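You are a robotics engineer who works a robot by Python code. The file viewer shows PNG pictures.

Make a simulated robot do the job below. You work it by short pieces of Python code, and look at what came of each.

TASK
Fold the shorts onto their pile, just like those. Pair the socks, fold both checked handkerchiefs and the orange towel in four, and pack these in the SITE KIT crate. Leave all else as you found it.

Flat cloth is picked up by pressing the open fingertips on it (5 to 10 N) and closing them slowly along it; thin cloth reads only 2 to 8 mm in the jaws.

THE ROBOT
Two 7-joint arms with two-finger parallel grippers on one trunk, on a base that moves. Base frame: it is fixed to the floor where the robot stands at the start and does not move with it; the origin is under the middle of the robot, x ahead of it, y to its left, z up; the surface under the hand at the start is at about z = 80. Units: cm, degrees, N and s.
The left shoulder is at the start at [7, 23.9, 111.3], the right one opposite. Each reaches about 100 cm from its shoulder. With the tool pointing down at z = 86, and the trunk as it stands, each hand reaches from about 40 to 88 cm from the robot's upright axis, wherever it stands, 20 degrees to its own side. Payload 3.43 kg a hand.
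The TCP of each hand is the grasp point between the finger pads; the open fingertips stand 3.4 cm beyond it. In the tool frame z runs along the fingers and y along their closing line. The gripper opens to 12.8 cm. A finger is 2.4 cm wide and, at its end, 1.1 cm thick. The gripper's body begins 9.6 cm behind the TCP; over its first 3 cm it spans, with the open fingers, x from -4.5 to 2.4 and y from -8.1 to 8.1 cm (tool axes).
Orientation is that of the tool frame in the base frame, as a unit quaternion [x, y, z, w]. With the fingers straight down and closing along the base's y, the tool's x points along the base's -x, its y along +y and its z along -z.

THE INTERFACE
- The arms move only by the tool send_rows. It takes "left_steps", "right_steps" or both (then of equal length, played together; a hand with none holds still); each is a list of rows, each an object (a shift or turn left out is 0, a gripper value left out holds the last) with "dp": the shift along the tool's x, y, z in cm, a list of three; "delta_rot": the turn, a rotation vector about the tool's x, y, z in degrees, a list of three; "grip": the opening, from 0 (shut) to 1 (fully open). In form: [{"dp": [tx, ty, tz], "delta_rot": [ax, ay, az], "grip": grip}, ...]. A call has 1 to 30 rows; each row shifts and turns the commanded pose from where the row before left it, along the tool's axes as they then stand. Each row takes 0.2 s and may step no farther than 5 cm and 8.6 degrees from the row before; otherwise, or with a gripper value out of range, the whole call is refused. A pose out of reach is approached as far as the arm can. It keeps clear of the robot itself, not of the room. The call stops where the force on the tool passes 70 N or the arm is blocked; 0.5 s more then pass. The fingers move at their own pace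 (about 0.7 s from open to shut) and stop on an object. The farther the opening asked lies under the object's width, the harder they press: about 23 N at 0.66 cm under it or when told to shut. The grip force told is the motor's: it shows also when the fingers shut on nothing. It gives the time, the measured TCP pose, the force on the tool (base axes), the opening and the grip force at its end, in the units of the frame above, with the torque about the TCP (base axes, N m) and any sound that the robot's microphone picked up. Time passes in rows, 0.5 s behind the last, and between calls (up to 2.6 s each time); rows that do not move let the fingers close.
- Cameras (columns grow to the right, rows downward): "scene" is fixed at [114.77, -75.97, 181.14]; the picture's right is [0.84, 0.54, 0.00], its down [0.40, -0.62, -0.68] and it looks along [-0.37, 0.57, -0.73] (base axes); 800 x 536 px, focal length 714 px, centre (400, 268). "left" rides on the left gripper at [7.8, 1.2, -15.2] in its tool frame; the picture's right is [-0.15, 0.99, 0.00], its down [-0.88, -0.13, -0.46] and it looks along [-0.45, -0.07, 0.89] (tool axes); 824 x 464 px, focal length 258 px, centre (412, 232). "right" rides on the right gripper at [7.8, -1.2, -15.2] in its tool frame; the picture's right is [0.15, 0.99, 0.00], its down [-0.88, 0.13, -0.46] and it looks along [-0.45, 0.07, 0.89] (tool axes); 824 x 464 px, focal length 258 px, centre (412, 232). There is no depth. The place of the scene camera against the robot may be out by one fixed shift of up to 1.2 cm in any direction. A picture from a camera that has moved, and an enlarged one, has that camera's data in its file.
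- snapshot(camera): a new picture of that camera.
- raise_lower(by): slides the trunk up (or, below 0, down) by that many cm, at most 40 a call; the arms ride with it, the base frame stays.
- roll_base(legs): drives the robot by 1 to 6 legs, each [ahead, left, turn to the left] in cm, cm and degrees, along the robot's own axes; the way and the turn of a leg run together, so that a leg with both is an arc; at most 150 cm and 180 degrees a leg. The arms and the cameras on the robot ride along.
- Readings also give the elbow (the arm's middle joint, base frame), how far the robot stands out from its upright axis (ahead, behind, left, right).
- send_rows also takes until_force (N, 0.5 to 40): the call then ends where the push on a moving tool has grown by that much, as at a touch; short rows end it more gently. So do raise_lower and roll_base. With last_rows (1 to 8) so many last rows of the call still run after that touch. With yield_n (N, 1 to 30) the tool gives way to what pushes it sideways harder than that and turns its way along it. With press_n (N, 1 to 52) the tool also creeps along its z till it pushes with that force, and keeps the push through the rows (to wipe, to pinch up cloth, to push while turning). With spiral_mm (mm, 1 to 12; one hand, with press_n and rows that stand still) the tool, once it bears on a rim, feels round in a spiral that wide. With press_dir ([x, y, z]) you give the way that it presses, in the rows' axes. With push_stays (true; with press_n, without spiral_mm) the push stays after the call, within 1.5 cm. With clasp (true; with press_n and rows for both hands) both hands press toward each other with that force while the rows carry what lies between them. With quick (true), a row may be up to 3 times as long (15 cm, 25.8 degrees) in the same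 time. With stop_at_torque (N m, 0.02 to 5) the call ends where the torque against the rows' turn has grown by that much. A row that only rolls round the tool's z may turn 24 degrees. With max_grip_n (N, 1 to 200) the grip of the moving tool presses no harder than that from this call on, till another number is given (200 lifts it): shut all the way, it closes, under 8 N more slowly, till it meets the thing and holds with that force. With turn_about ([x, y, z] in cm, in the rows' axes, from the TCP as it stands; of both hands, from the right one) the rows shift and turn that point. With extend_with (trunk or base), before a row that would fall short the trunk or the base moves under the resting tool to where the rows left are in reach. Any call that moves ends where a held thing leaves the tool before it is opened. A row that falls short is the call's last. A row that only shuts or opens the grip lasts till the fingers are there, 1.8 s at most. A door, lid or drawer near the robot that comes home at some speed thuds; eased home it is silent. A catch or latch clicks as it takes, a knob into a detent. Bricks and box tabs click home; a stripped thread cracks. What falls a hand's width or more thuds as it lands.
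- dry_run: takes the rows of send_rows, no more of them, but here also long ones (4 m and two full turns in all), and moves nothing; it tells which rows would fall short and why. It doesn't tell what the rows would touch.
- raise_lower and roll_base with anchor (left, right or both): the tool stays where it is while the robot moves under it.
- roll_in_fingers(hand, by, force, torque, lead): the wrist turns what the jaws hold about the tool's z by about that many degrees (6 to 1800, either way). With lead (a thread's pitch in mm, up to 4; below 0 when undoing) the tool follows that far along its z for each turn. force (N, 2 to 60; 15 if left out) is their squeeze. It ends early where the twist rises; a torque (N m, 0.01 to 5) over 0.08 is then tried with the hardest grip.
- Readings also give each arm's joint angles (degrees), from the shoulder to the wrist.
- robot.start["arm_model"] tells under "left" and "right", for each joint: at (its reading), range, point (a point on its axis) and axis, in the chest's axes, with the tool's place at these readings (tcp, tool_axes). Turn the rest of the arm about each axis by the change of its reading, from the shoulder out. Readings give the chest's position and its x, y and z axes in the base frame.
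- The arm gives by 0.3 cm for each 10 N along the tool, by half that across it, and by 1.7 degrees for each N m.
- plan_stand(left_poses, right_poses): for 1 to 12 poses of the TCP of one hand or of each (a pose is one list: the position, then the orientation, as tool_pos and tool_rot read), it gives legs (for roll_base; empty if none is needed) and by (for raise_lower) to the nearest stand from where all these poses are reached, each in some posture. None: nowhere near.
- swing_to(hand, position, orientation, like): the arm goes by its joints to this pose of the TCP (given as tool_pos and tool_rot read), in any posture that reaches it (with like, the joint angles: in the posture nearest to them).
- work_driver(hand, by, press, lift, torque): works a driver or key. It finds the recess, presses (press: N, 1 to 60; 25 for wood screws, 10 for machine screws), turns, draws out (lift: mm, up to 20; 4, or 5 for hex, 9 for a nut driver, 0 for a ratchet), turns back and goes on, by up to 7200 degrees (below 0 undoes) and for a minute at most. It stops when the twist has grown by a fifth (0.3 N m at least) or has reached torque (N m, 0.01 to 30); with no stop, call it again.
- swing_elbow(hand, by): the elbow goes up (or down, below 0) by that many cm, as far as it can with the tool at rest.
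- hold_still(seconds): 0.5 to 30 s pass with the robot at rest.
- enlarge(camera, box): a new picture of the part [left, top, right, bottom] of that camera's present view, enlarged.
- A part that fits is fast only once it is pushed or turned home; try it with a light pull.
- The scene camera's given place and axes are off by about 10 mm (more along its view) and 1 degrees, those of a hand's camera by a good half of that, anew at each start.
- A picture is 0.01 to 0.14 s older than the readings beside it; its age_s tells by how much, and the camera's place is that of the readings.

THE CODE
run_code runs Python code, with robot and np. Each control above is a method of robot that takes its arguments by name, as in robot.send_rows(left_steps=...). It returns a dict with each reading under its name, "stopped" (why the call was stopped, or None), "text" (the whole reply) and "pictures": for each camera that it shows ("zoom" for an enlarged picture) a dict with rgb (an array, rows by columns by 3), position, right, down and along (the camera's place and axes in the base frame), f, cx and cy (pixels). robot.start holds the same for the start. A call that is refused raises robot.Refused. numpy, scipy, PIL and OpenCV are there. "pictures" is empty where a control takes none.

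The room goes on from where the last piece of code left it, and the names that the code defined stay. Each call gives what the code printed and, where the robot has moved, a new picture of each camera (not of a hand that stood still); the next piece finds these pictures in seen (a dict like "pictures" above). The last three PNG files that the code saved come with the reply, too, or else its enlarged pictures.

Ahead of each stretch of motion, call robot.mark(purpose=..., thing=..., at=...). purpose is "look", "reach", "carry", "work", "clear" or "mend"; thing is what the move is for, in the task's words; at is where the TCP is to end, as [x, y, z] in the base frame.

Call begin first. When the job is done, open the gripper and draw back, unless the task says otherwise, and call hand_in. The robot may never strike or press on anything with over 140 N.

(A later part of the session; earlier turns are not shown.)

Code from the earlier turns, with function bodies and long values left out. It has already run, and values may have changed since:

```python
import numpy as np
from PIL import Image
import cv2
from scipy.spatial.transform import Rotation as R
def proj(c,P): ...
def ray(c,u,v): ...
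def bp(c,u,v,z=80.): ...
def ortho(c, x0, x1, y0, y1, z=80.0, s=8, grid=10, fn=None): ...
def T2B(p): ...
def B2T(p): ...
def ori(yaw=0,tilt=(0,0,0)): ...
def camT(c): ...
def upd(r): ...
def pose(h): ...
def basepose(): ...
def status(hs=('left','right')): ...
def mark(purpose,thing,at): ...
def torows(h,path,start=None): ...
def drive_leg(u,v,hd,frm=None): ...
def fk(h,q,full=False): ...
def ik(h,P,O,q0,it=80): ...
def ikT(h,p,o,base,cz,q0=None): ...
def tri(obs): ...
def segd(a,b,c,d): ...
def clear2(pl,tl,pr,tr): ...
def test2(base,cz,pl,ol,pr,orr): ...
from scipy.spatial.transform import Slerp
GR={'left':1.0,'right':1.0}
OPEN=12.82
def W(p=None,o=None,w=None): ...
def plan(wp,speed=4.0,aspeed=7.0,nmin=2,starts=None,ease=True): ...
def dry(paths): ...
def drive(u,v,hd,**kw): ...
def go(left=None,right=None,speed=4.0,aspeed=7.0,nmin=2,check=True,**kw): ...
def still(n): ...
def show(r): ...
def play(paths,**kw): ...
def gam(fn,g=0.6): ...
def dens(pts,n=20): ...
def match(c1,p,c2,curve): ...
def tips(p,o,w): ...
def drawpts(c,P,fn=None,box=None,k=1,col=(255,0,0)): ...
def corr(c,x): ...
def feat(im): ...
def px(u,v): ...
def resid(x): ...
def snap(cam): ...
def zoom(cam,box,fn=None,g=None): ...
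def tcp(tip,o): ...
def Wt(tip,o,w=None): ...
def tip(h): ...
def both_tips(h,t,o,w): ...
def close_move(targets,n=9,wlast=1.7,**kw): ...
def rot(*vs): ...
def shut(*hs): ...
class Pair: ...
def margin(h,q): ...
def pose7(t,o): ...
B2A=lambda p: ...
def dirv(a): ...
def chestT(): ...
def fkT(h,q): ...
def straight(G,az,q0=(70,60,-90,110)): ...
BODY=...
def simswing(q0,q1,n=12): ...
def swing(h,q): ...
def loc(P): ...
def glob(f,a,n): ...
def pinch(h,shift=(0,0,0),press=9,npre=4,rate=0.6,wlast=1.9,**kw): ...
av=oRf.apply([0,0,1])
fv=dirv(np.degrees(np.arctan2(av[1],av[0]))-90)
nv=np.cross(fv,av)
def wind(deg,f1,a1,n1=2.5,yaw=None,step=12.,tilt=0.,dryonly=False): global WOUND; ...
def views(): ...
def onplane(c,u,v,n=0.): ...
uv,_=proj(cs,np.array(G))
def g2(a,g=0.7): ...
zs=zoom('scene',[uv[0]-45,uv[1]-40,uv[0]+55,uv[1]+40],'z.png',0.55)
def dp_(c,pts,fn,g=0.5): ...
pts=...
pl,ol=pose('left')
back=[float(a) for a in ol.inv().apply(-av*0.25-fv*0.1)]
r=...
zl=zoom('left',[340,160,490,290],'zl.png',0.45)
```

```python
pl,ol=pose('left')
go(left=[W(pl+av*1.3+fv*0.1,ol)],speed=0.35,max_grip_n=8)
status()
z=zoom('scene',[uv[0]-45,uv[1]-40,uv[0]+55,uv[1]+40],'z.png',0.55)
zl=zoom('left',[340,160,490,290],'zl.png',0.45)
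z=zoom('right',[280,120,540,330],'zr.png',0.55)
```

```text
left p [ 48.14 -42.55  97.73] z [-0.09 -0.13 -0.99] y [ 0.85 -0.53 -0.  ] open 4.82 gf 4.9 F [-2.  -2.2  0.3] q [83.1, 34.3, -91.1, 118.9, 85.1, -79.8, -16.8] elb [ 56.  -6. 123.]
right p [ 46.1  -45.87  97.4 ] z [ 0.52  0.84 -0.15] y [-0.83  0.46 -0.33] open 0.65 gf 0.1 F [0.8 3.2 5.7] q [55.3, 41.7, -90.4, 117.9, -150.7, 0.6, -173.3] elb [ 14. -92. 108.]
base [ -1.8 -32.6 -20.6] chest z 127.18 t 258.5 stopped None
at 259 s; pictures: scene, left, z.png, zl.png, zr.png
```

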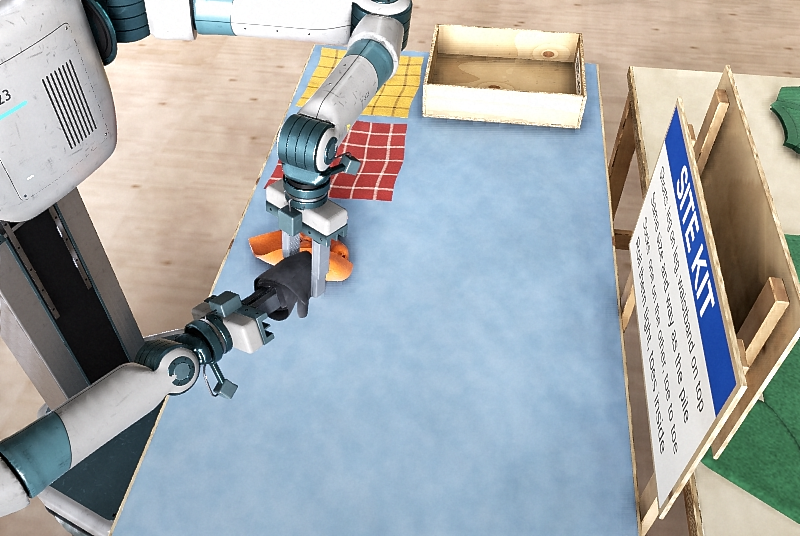

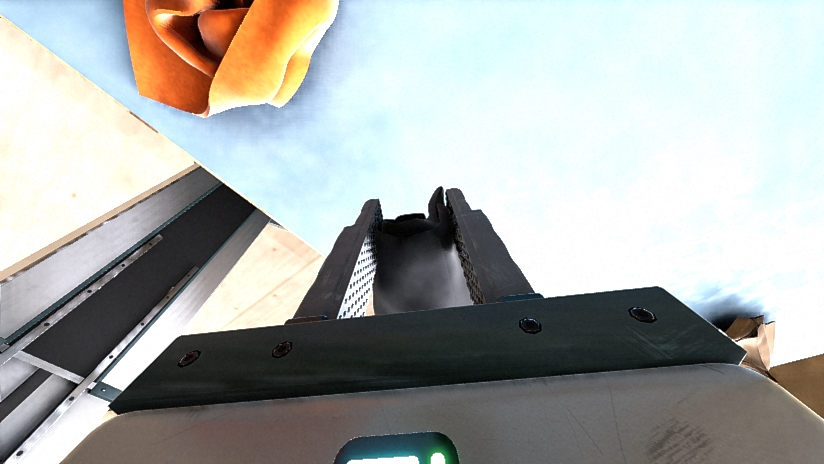

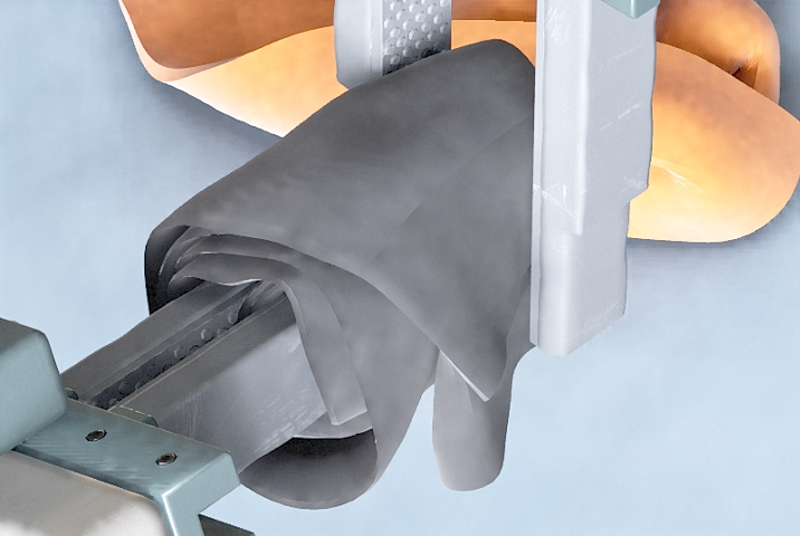

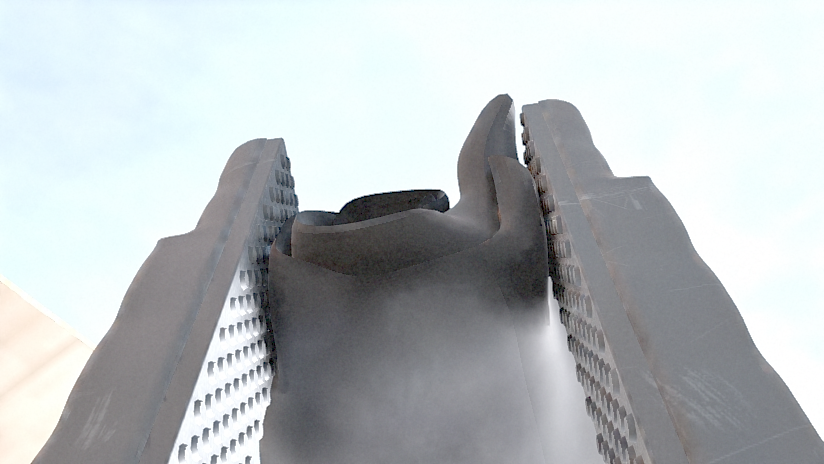

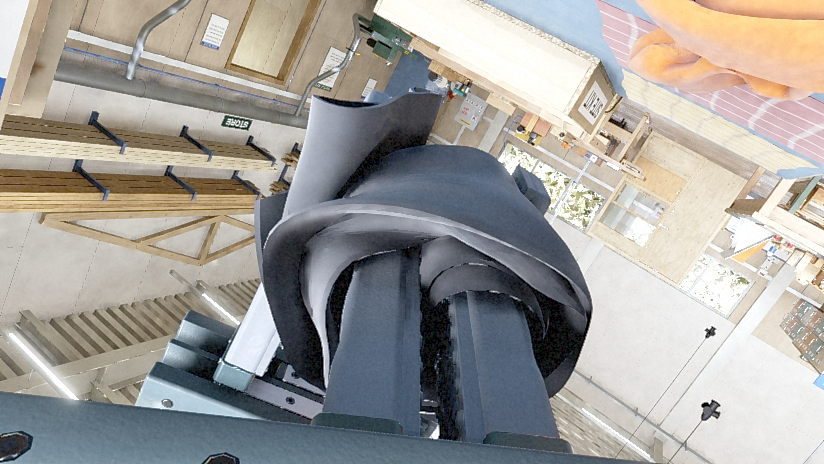

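```python
pr,orr=pose('right')
zs=zoom('scene',[uv[0]-60,uv[1]-20,uv[0]+20,uv[1]+45],'z.png',0.55)
zr=zoom('right',[300,170,520,340],'zr.png',0.5)
def TT(x,y,z): return pr+orr.apply([x,y,z])
print(orr.apply([1,0,0]).round(2), [orr.apply(e)@nv for e in np.eye(3)], [orr.apply(e)@fv for e in np.eye(3)])
pts=[('%g'%a,TT(-1.2,-2.0,a)) for a in (-9,-8,-7,-6,-5,-4,-3)]+[('%g'%a,TT(1.2,-2.0,a)) for a in (-9,-8,-7,-6,-5,-4,-3)]+[('%g'%a,TT(-1.2,2.0,a)) for a in (-9,-8,-7,-6,-5,-4,-3)]+[('',TT(-1.2,-0.33,a)) for a in (-9,-8,-7,-6,-5,-4,-3)]
dp_(zs,pts,'z.png',0.55)
pts=[('%g'%a,TT(1.2,s*2.0,a)) for a in (-8,-7,-6,-5,-4,-3,-2) for s in (-1,1)]+[('',TT(1.2,s*.33,a)) for a in (-8,-7,-6,-5,-4,-3,-2) for s in (-1,1)]
dp_(zr,pts,'zr.png',0.5)
print(BODY)
```

```text
[ 0.21 -0.3  -0.93] [np.float64(-0.942442160628528), np.float64(-0.3342702802399792), np.float64(-0.008133487451164146)] [np.float64(0.33424014707264293), np.float64(-0.9424754208545305), np.float64(0.004858515198426202)]
[[ -5.   -8.1  -9.6]
 [ -5.   -8.1 -15. ]
 [ -5.    8.1  -9.6]
 [ -5.    8.1 -15. ]
 [  2.4  -8.1  -9.6]
 [  2.4  -8.1 -15. ]
 [  2.4   8.1  -9.6]
 [  2.4   8.1 -15. ]
 [ 11.   -1.2 -15. ]
 [ 11.   -1.2 -19. ]
 [  0.    6.4   3.4]
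 [  0.   -6.4   3.4]
 [  0.    0.    3.4]]
at 261 s; pictures: z.png, zr.png
```

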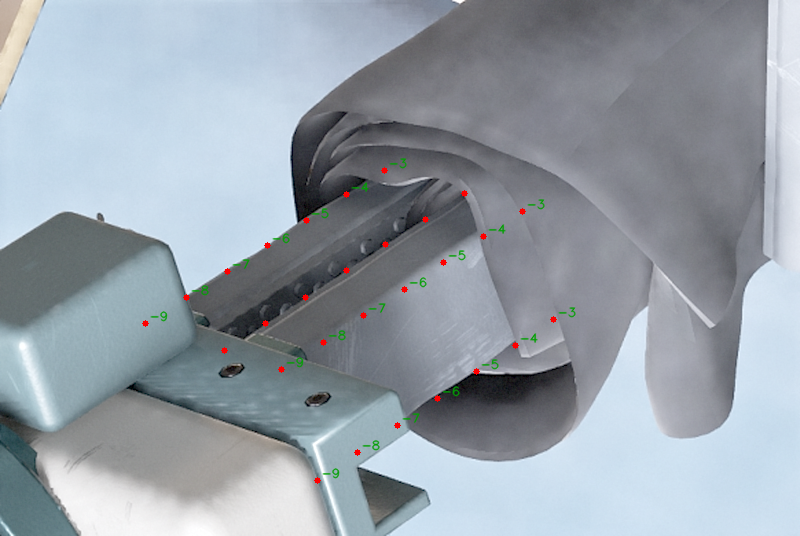

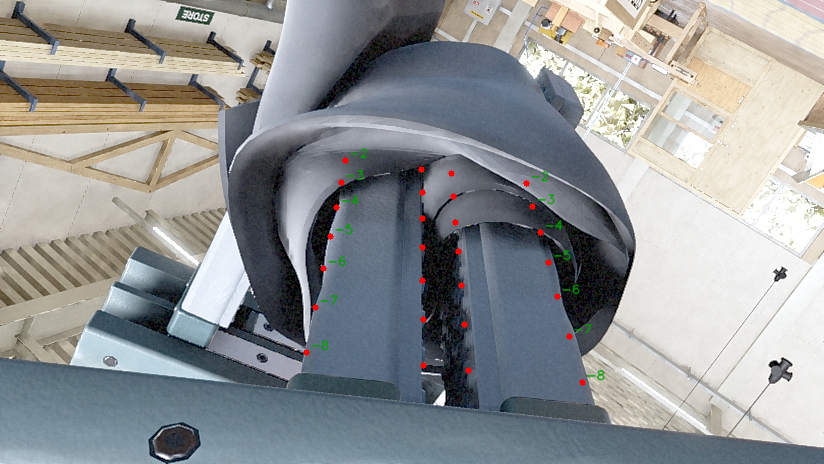

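```python
pr,orr=pose('right'); pl,ol=pose('left')
xR,yR,zR=[orr.apply(e) for e in np.eye(3)]
oS=R.from_matrix(np.column_stack([zR,np.cross(xR,zR),xR]))
print('turn',np.degrees((ol.inv()*oS).as_rotvec()).round(1))
pS=TT(-0.4,0,-6.75)
GR['left']=4.82/OPEN
mark('mend','socks',pS)
r=upd(robot.send_rows(left_steps=[{'dp':[0,0,0],'grip':9.8/OPEN},{'dp':[0,0,0]}])); GR['left']=9.8/OPEN; show(r)
pl,ol=pose('left')
om=Slerp([0,1],R.concatenate([ol,oS]))(0.5)
go(left=[W(glob(0.3,-1.5,1.2),om,9.8),W(pS+zR*0.2,oS,9.3),W(pS,oS,7.0)],speed=2.0,aspeed=5,until_force=10)
status()
z=zoom('scene',[uv[0]-70,uv[1]-45,uv[0]+40,uv[1]+45],'z.png',0.55)
z=zoom('right',[280,120,540,330],'zr.png',0.55)
zl=zoom('left',[290,100,540,320],'zl.png',0.5)
```

```text
turn [-19.7   0.2   0.2]
left p [ 42.48 -51.43  98.72] z [ 0.21 -0.3  -0.93] y [ 0.82 -0.46  0.33] open 7.6 gf 0.1 F [1.1 1.5 0.9] q [82.8, 20.9, -93.7, 129.1, 60.1, -83.6, 9.5] elb [ 56. -16. 122.]
right p [ 46.03 -45.96  97.44] z [ 0.52  0.84 -0.15] y [-0.83  0.45 -0.33] open 0.79 gf 0.0 F [-0.3  1.2  7. ] q [55.4, 41.8, -90.5, 118.0, -150.7, 0.5, -173.3] elb [ 14. -92. 108.]
base [ -1.8 -32.6 -20.6] chest z 127.15 t 267.4 stopped None
at 267 s; pictures: scene, left, z.png, zr.png, zl.png
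```

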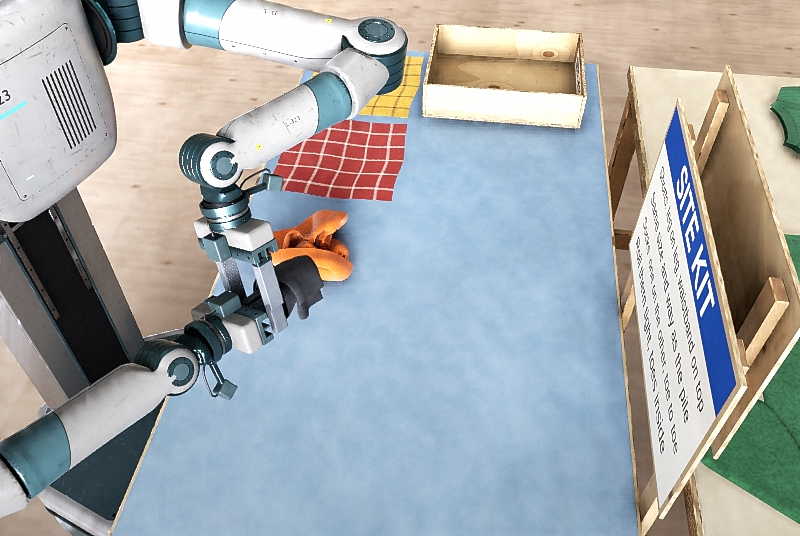

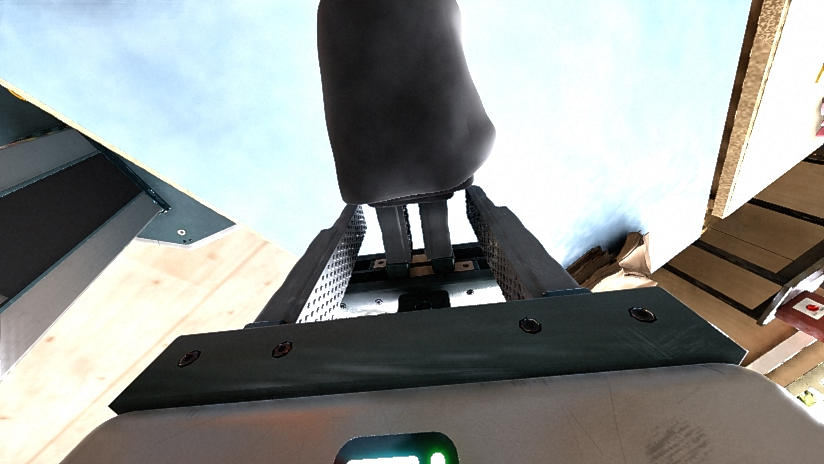

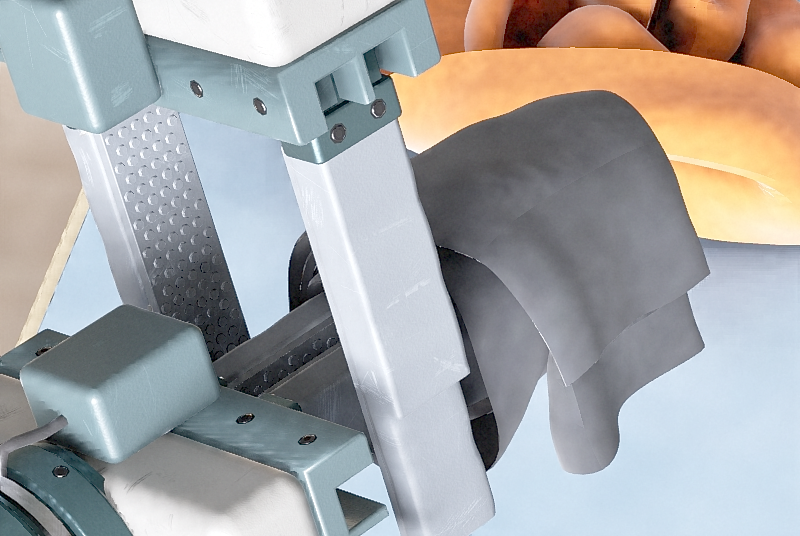

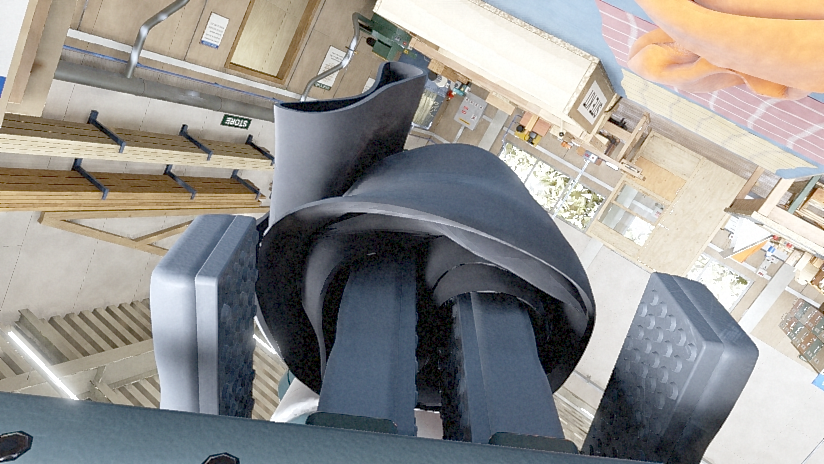

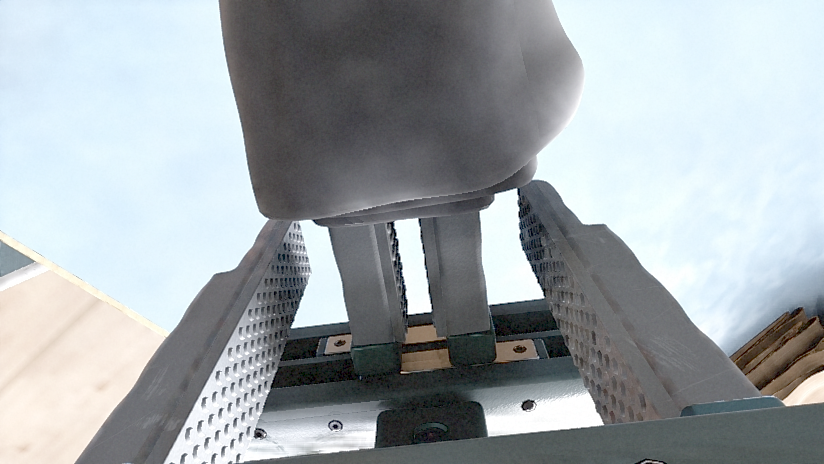

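```python
pl,ol=pose('left')
mark('work','socks',pS+zR*5)
r=upd(robot.send_rows(left_steps=[{'dp':[0,0,0],'grip':5.2/OPEN},{'dp':[0,0,0],'grip':4.35/OPEN},{'dp':[0,0,0]}])); GR['left']=4.35/OPEN; show(r); status()
go(left=[W(pS+zR*3.6,oS)],speed=0.6,until_force=15)
status()
z=zoom('scene',[uv[0]-60,uv[1]-50,uv[0]+60,uv[1]+45],'z.png',0.55)
z=zoom('right',[280,120,540,330],'zr.png',0.55)
zl=zoom('left',[240,0,590,320],'zl.png',0.5)
```

```text
left p [ 42.49 -51.37  98.74] z [ 0.21 -0.3  -0.93] y [ 0.82 -0.46  0.33] open 4.32 gf 0.3 F [2.3 0.9 1. ] q [82.8, 20.9, -93.7, 129.2, 60.0, -83.7, 9.6] elb [ 56. -16. 122.]
right p [ 46.02 -45.95  97.43] z [ 0.52  0.84 -0.15] y [-0.82  0.46 -0.33] open 0.79 gf 0.1 F [-1.3  1.5  6.7] q [55.3, 41.8, -90.4, 118.0, -150.7, 0.5, -173.3] elb [ 14. -92. 108.]
base [ -1.8 -32.6 -20.6] chest z 127.16 t 269.9 stopped None
left p [ 44.23 -48.56  98.29] z [ 0.2  -0.3  -0.93] y [ 0.82 -0.46  0.33] open 4.32 gf 0.5 F [-2.6 -4.9  0.2] q [82.3, 26.2, -94.0, 131.0, 59.4, -81.7, 6.5] elb [ 56. -12. 122.]
right p [ 46.1  -45.77  97.45] z [ 0.52  0.84 -0.15] y [-0.83  0.46 -0.33] open 0.79 gf 0.0 F [1.5 6.7 6.5] q [55.1, 41.6, -90.2, 118.0, -150.7, 0.7, -173.3] elb [ 14. -92. 108.]
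base [ -1.8 -32.6 -20.6] chest z 127.16 t 271.9 stopped None
at 272 s; pictures: scene, left, z.png, zr.png, zl.png
```

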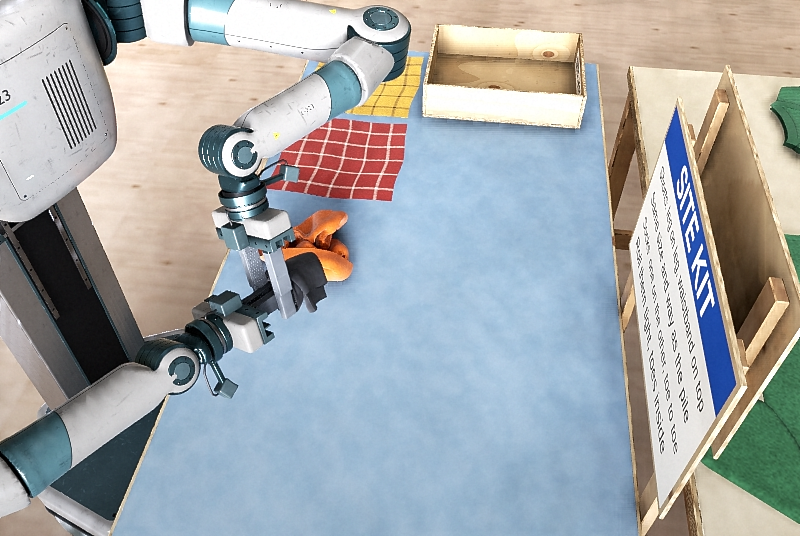

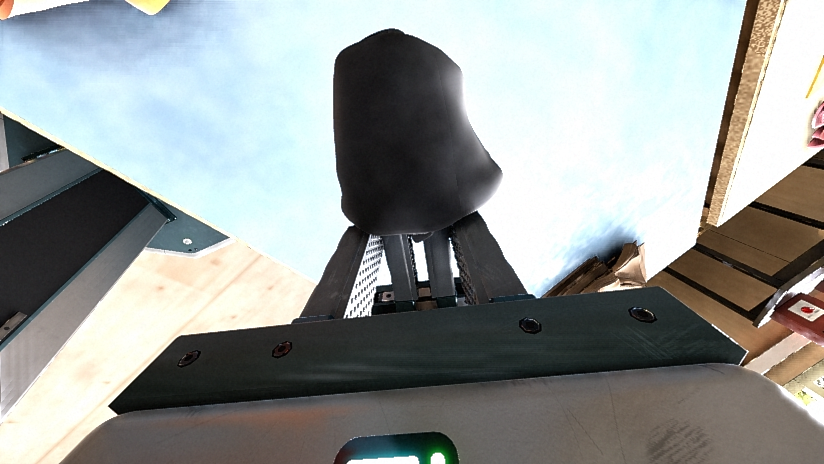

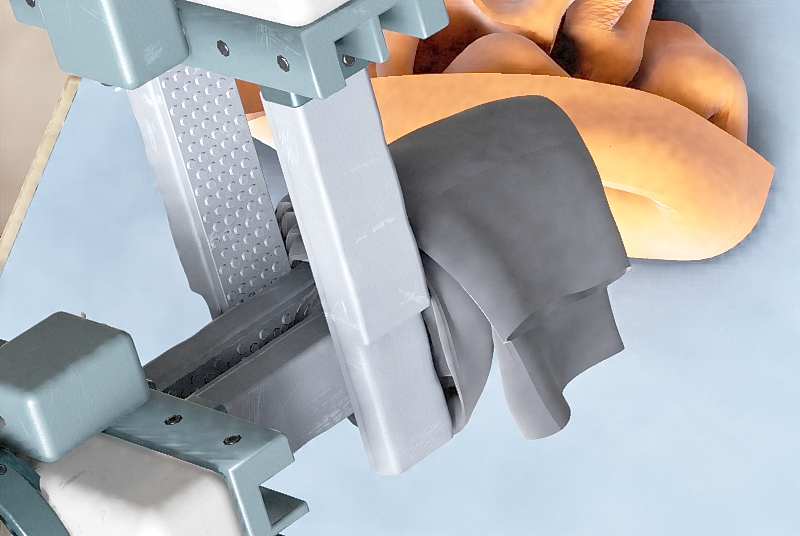

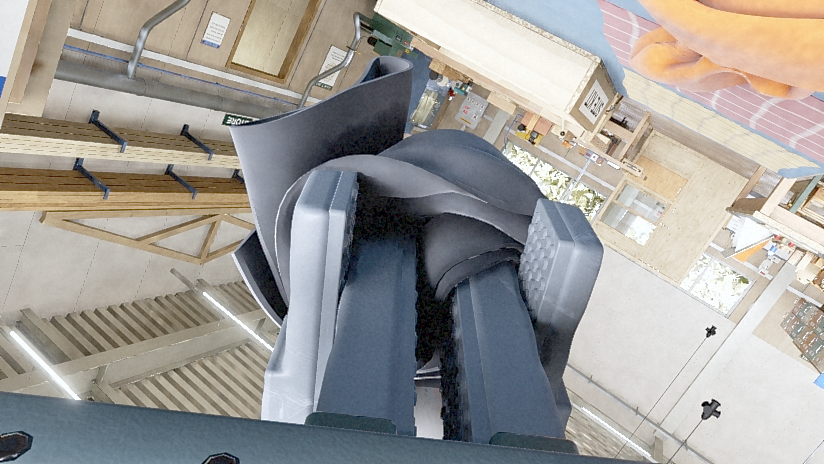

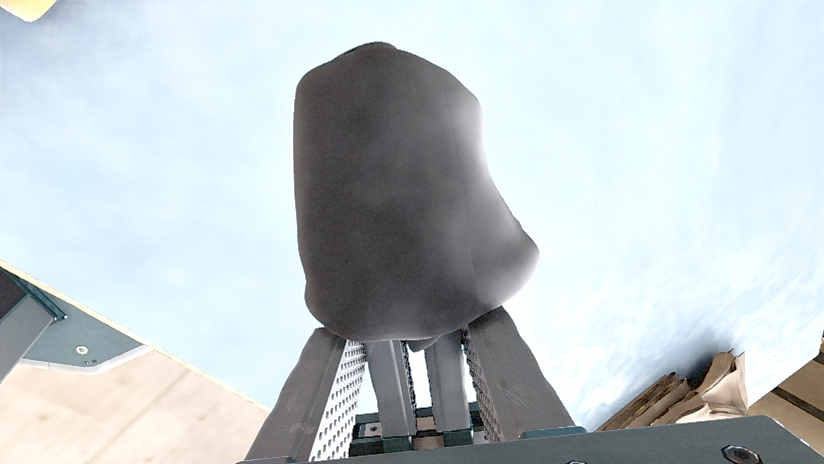

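```python
go(left=[W(pS+zR*5.6,oS,4.1)],speed=0.5,until_force=12)
status()
z=zoom('scene',[uv[0]-50,uv[1]-55,uv[0]+70,uv[1]+40],'z.png',0.55)
z=zoom('right',[300,130,520,300],'zr.png',0.45)
zl=zoom('left',[240,0,590,320],'zl.png',0.5)
```

```text
NOTE ["stopped in row 5 (left hand): the force on the tool changed by as much as was asked (hand on the other arm); the commanded pose now lies on the row's line, as far along as the tool got"]
STOPPED stopped in row 5 (left hand): the force on the tool changed by as much as was asked (hand on the other arm); the commanded pose now lies on the row's line, as far along as the tool got
left p [ 44.71 -47.78  98.17] z [ 0.21 -0.3  -0.93] y [ 0.83 -0.46  0.33] open 4.1 gf 3.0 F [ 3.3  4.1 -0.9] q [82.2, 27.4, -94.1, 131.4, 59.2, -81.9, 6.1] elb [ 56. -11. 122.]
right p [ 46.13 -45.64  97.42] z [ 0.52  0.84 -0.15] y [-0.83  0.46 -0.33] open 0.72 gf 0.0 F [-4.4 -2.4  7.6] q [55.1, 41.4, -90.2, 117.8, -150.7, 0.7, -173.3] elb [ 14. -92. 108.]
base [ -1.8 -32.6 -20.6] chest z 127.16 t 273.9 stopped stopped in row 5 (left hand): the force on the tool changed by as much as was asked (hand on the other arm); the commanded pose now lies on the row's line, as far along as the tool got
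at 274 s; pictures: scene, left, z.png, zr.png, zl.png
```

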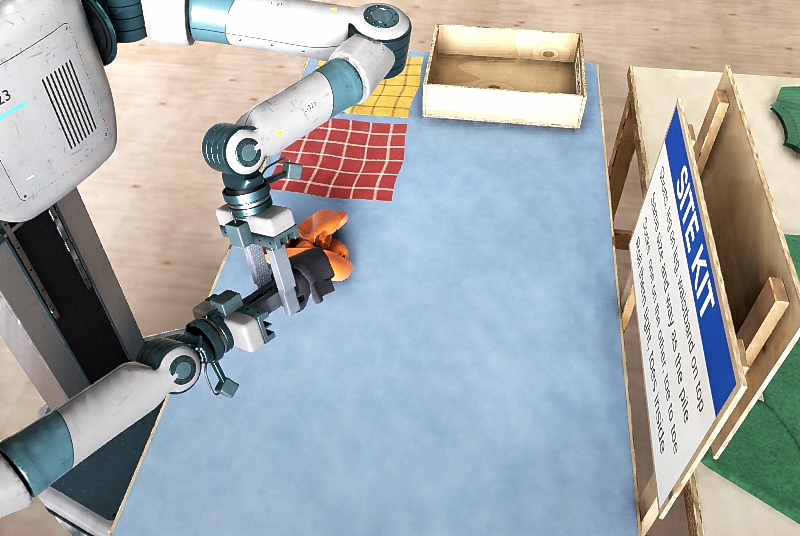

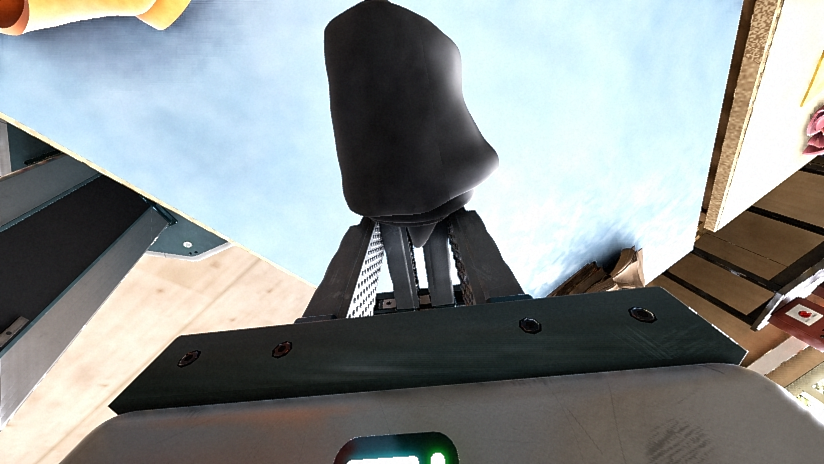

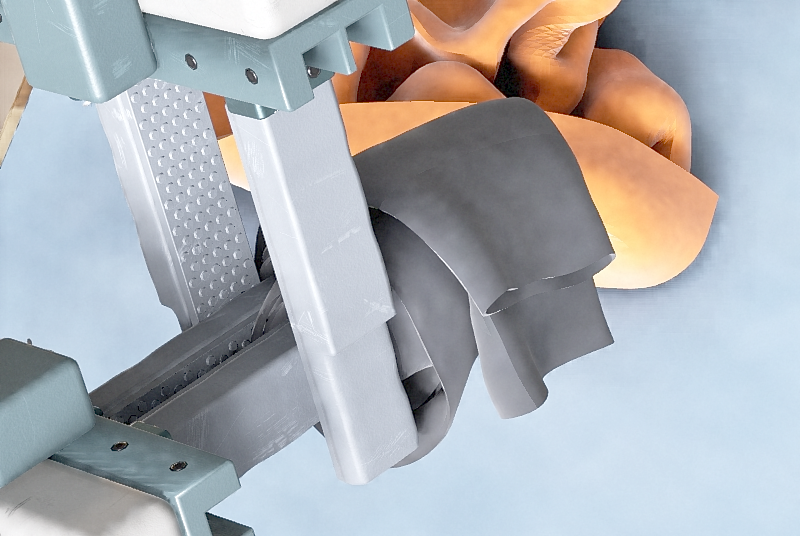

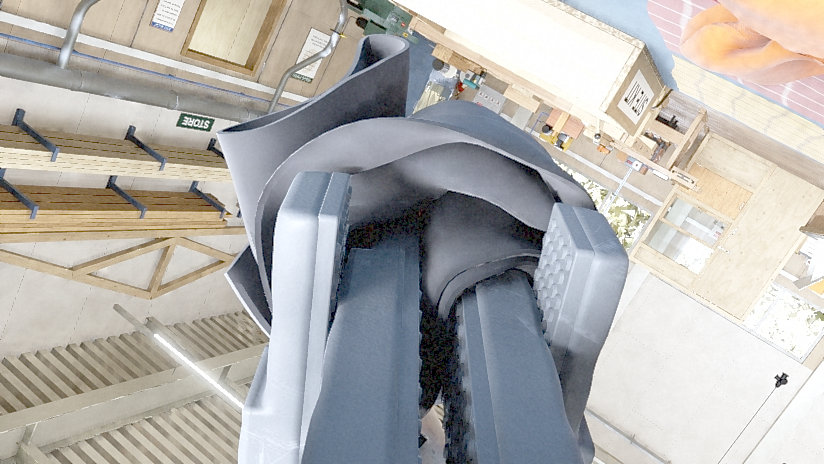

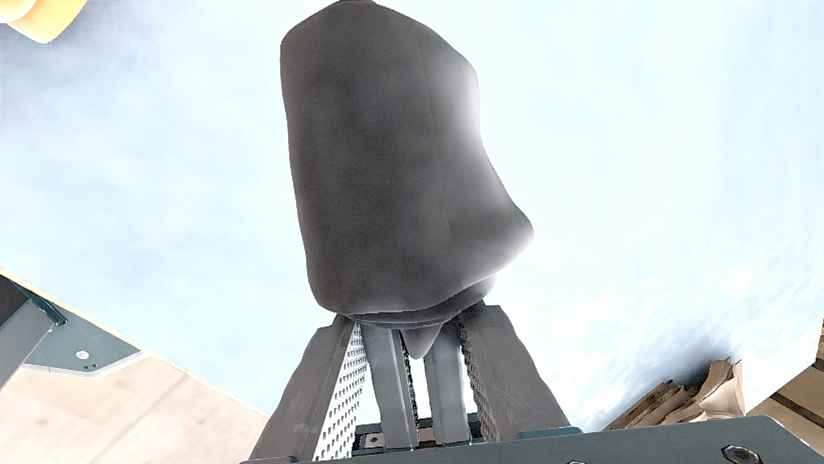

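```python
mark('work','socks',pS+zR*6)
Z=[0,0,0]
r=upd(robot.send_rows(left_steps=[{'dp':Z,'grip':5.4/OPEN},{'dp':Z},{'dp':Z},{'dp':Z},{'dp':Z}],right_steps=[{'dp':Z},{'dp':Z,'grip':1.3/OPEN},{'dp':Z,'grip':1.75/OPEN},{'dp':Z},{'dp':Z}])); show(r)
GR['left']=5.4/OPEN; GR['right']=1.75/OPEN
status()
z=zoom('scene',[uv[0]-50,uv[1]-55,uv[0]+70,uv[1]+40],'z.png',0.55)
z=zoom('right',[300,130,520,300],'zr.png',0.45)
zl=zoom('left',[300,120,540,320],'zl.png',0.45)
```

```text
left p [ 44.71 -47.76  98.19] z [ 0.21 -0.3  -0.93] y [ 0.83 -0.46  0.33] open 5.4 gf 0.0 F [ 0.4  0.1 -0.4] q [82.2, 27.4, -94.0, 131.4, 59.3, -81.9, 6.1] elb [ 56. -11. 122.]
right p [ 46.3  -45.57  97.37] z [ 0.52  0.84 -0.15] y [-0.83  0.46 -0.33] open 1.69 gf 0.0 F [-0.8  2.   7.1] q [55.2, 41.2, -90.3, 117.6, -150.6, 0.6, -173.2] elb [ 14. -92. 108.]
base [ -1.8 -32.6 -20.6] chest z 127.15 t 277.7 stopped None
at 278 s; pictures: scene, right, left, z.png, zr.png, zl.png
```

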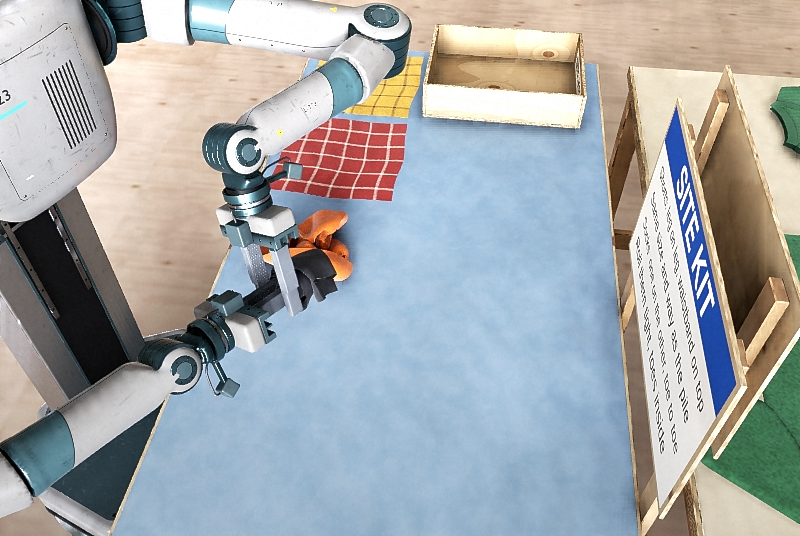

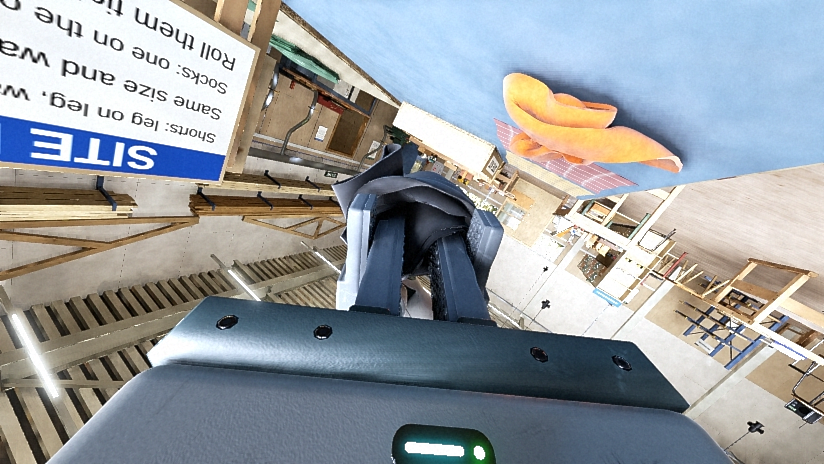

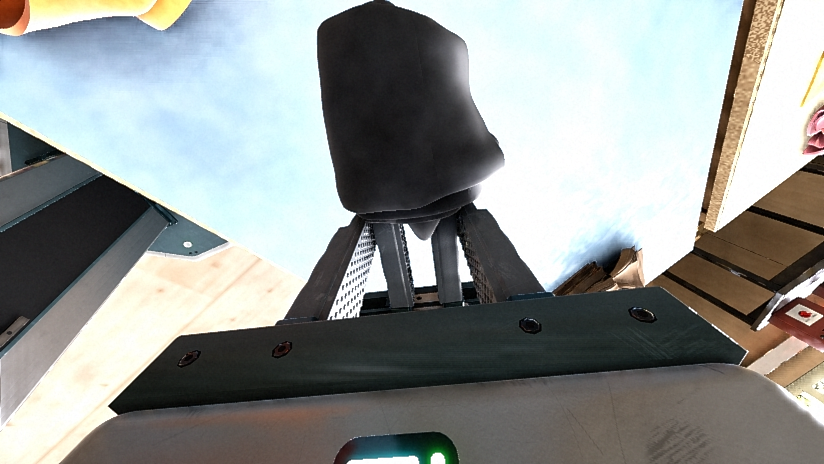

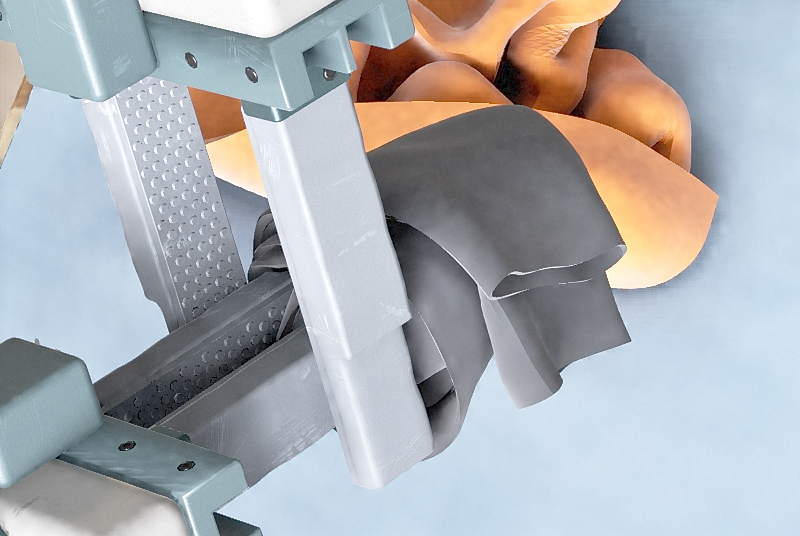

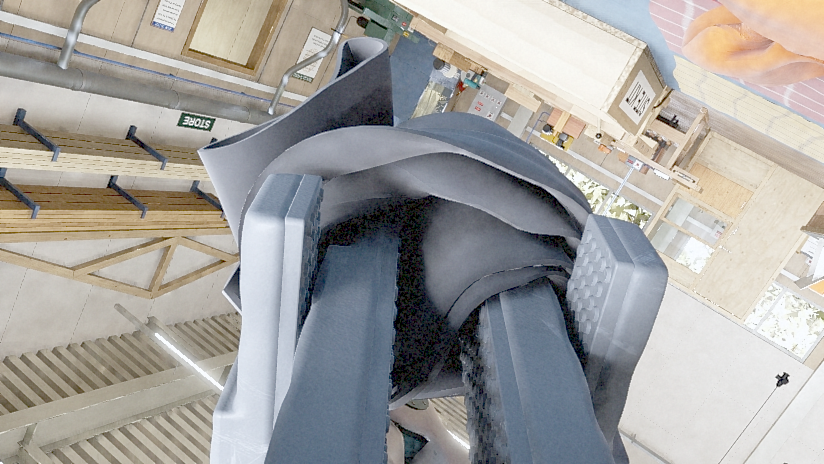

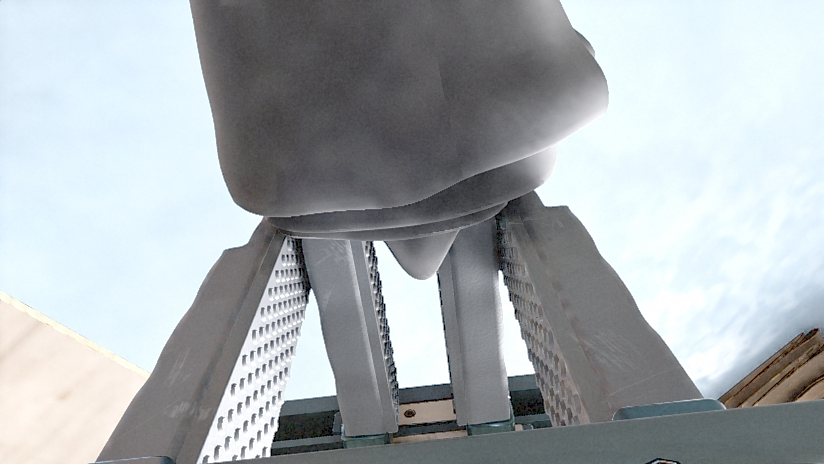

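```python
pl,ol=pose('left'); pr,orr=pose('right')
print('left in fork frame',orr.inv().apply(pl-pr).round(2))
r=upd(robot.send_rows(left_steps=[{'dp':Z},{'dp':Z,'grip':4.8/OPEN},{'dp':Z}],right_steps=[{'dp':Z,'grip':1.35/OPEN},{'dp':Z},{'dp':Z}])); show(r)
GR['left']=4.8/OPEN; GR['right']=1.35/OPEN
status()
pl,ol=pose('left'); pr,orr=pose('right')
go(left=[W(TT(-0.4,0,-0.5),oS)],speed=0.5,until_force=10)
status()
pl,ol=pose('left'); pr,orr=pose('right')
print('left in fork frame',orr.inv().apply(pl-pr).round(2))
z=zoom('scene',[uv[0]-50,uv[1]-55,uv[0]+70,uv[1]+40],'z.png',0.55)
z=zoom('right',[320,140,510,290],'zr.png',0.45)
zl=zoom('left',[240,0,590,320],'zl.png',0.45)
```

```text
left in fork frame [-0.46  0.04 -2.79]
left p [ 44.73 -47.73  98.18] z [ 0.21 -0.3  -0.93] y [ 0.83 -0.46  0.33] open 4.72 gf 3.2 F [ 0.6 -0.2 -0.3] q [82.2, 27.4, -94.1, 131.4, 59.2, -81.9, 6.1] elb [ 56. -11. 122.]
right p [ 46.25 -45.5   97.36] z [ 0.52  0.84 -0.14] y [-0.83  0.46 -0.33] open 1.3 gf 0.2 F [-0.6  2.5  7. ] q [54.8, 41.1, -90.0, 117.5, -150.8, 0.4, -173.4] elb [ 14. -92. 107.]
base [ -1.8 -32.6 -20.6] chest z 127.16 t 279.4 stopped None
NOTE ["stopped in row 5 (left hand): the force on the tool changed by as much as was asked (hand on the other arm); the commanded pose now lies on the row's line, as far along as the tool got"]
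STOPPED stopped in row 5 (left hand): the force on the tool changed by as much as was asked (hand on the other arm); the commanded pose now lies on the row's line, as far along as the tool got
left p [ 45.12 -47.12  98.04] z [ 0.21 -0.3  -0.93] y [ 0.82 -0.46  0.33] open 4.72 gf 3.5 F [ 1.8  3.  -0.9] q [82.0, 28.7, -94.1, 131.7, 59.1, -81.4, 5.1] elb [ 56. -10. 122.]
right p [ 46.28 -45.45  97.34] z [ 0.52  0.84 -0.14] y [-0.83  0.46 -0.33] open 1.3 gf 0.1 F [-3.2 -1.4  8. ] q [54.7, 41.0, -89.9, 117.5, -150.9, 0.5, -173.4] elb [ 14. -92. 107.]
base [ -1.8 -32.6 -20.6] chest z 127.16 t 280.9 stopped stopped in row 5 (left hand): the force on the tool changed by as much as was asked (hand on the other arm); the commanded pose now lies on the row's line, as far along as the tool got
left in fork frame [-0.41 -0.05 -2.12]
at 281 s; pictures: scene, right, left, z.png, zr.png, zl.png
```

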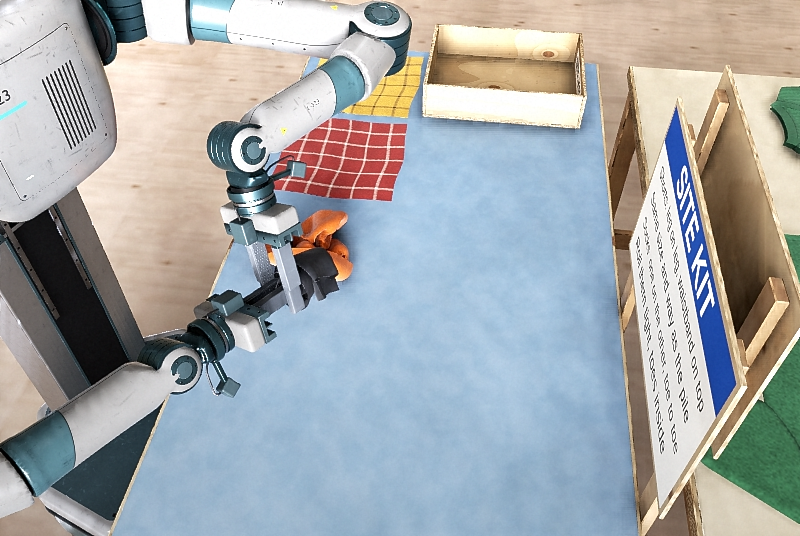

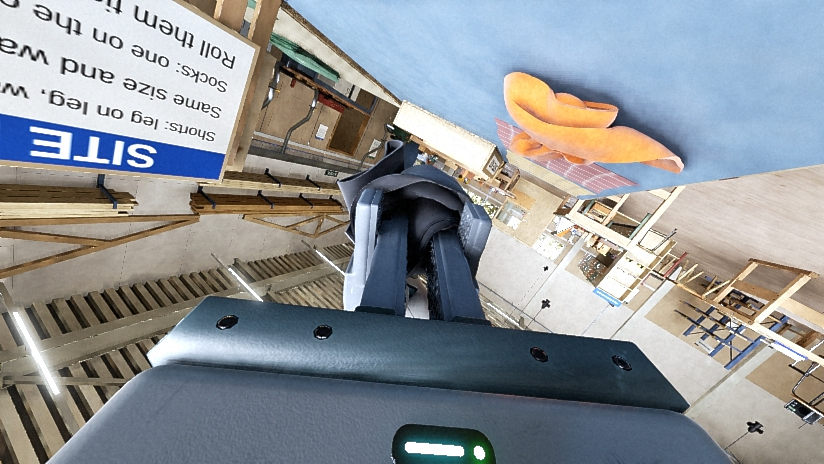

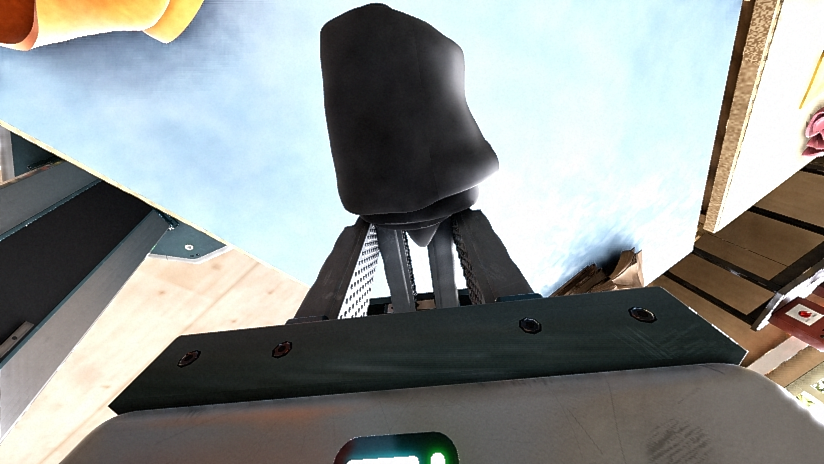

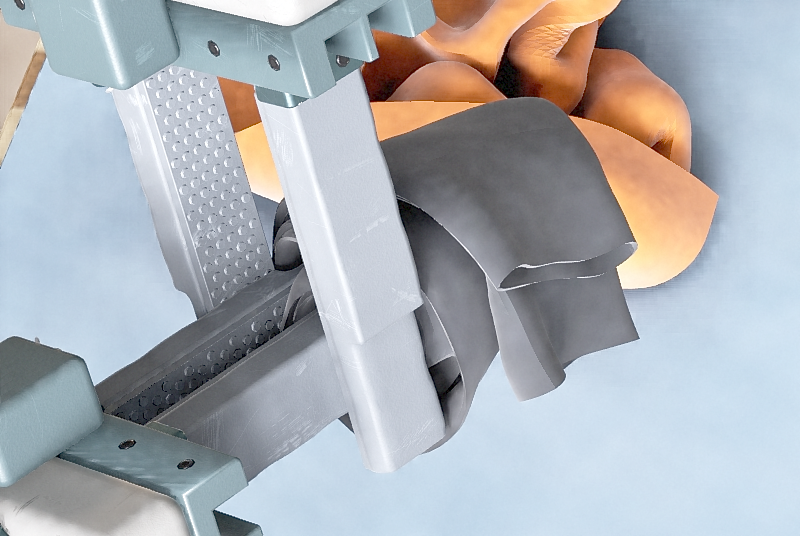

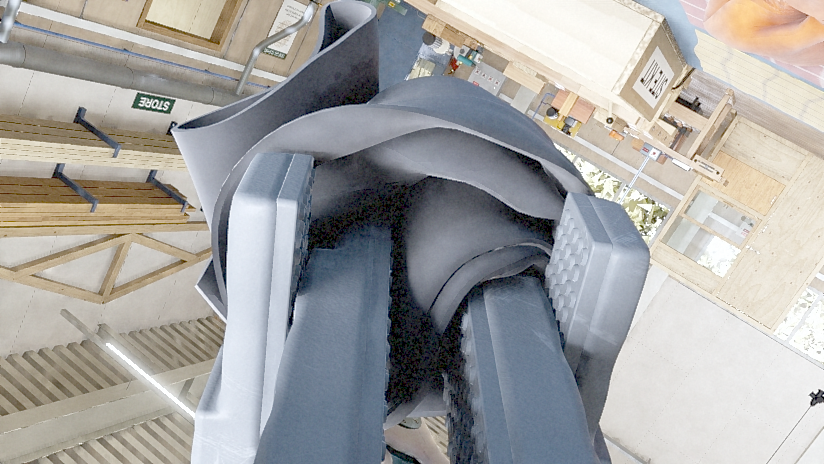

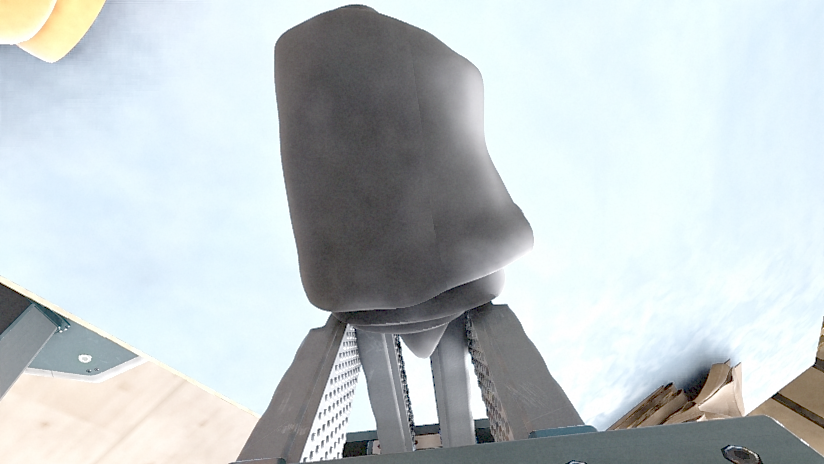

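```python
r=upd(robot.send_rows(left_steps=[{'dp':Z,'grip':5.15/OPEN},{'dp':Z}])); show(r); GR['left']=5.15/OPEN
pr,orr=pose('right')
go(left=[W(TT(-0.4,0,-1.0),oS)],speed=0.5,until_force=10)
status()
pl,ol=pose('left'); pr,orr=pose('right')
print('left in fork frame',orr.inv().apply(pl-pr).round(2))
zs=zoom('scene',[uv[0]-40,uv[1]-55,uv[0]+80,uv[1]+40],'z.png',0.55)
z=zoom('right',[320,140,510,290],'zr.png',0.45)
zl=snap('left')
dp_(zl,[('%g'%a,TT(-2.4,0,a)) for a in range(0,11,1)]+[('f',TT(-0.5,y,5.5)) for y in (-4,-3,3,4)],'zl.png',0.5)
dp_(zs,[('%g'%a,TT(-2.4,0,a)) for a in range(0,11,1)],'z.png',0.55)
```

```text
left p [ 45.83 -46.02  97.87] z [ 0.21 -0.3  -0.93] y [ 0.83 -0.45  0.33] open 5.11 gf 0.3 F [-0.5 -1.2 -0.7] q [81.8, 30.6, -94.1, 132.0, 59.0, -80.8, 4.2] elb [ 56.  -9. 122.]
right p [ 46.44 -45.31  97.36] z [ 0.53  0.84 -0.14] y [-0.82  0.46 -0.33] open 1.12 gf 0.2 F [-0.8  1.8  6.4] q [54.8, 40.8, -89.9, 117.3, -150.7, 0.6, -173.3] elb [ 14. -92. 107.]
base [ -1.8 -32.6 -20.6] chest z 127.15 t 283.6 stopped None
left in fork frame [-0.4   0.01 -0.99]
at 284 s; pictures: scene, left, zr.png, zl.png, z.png
```

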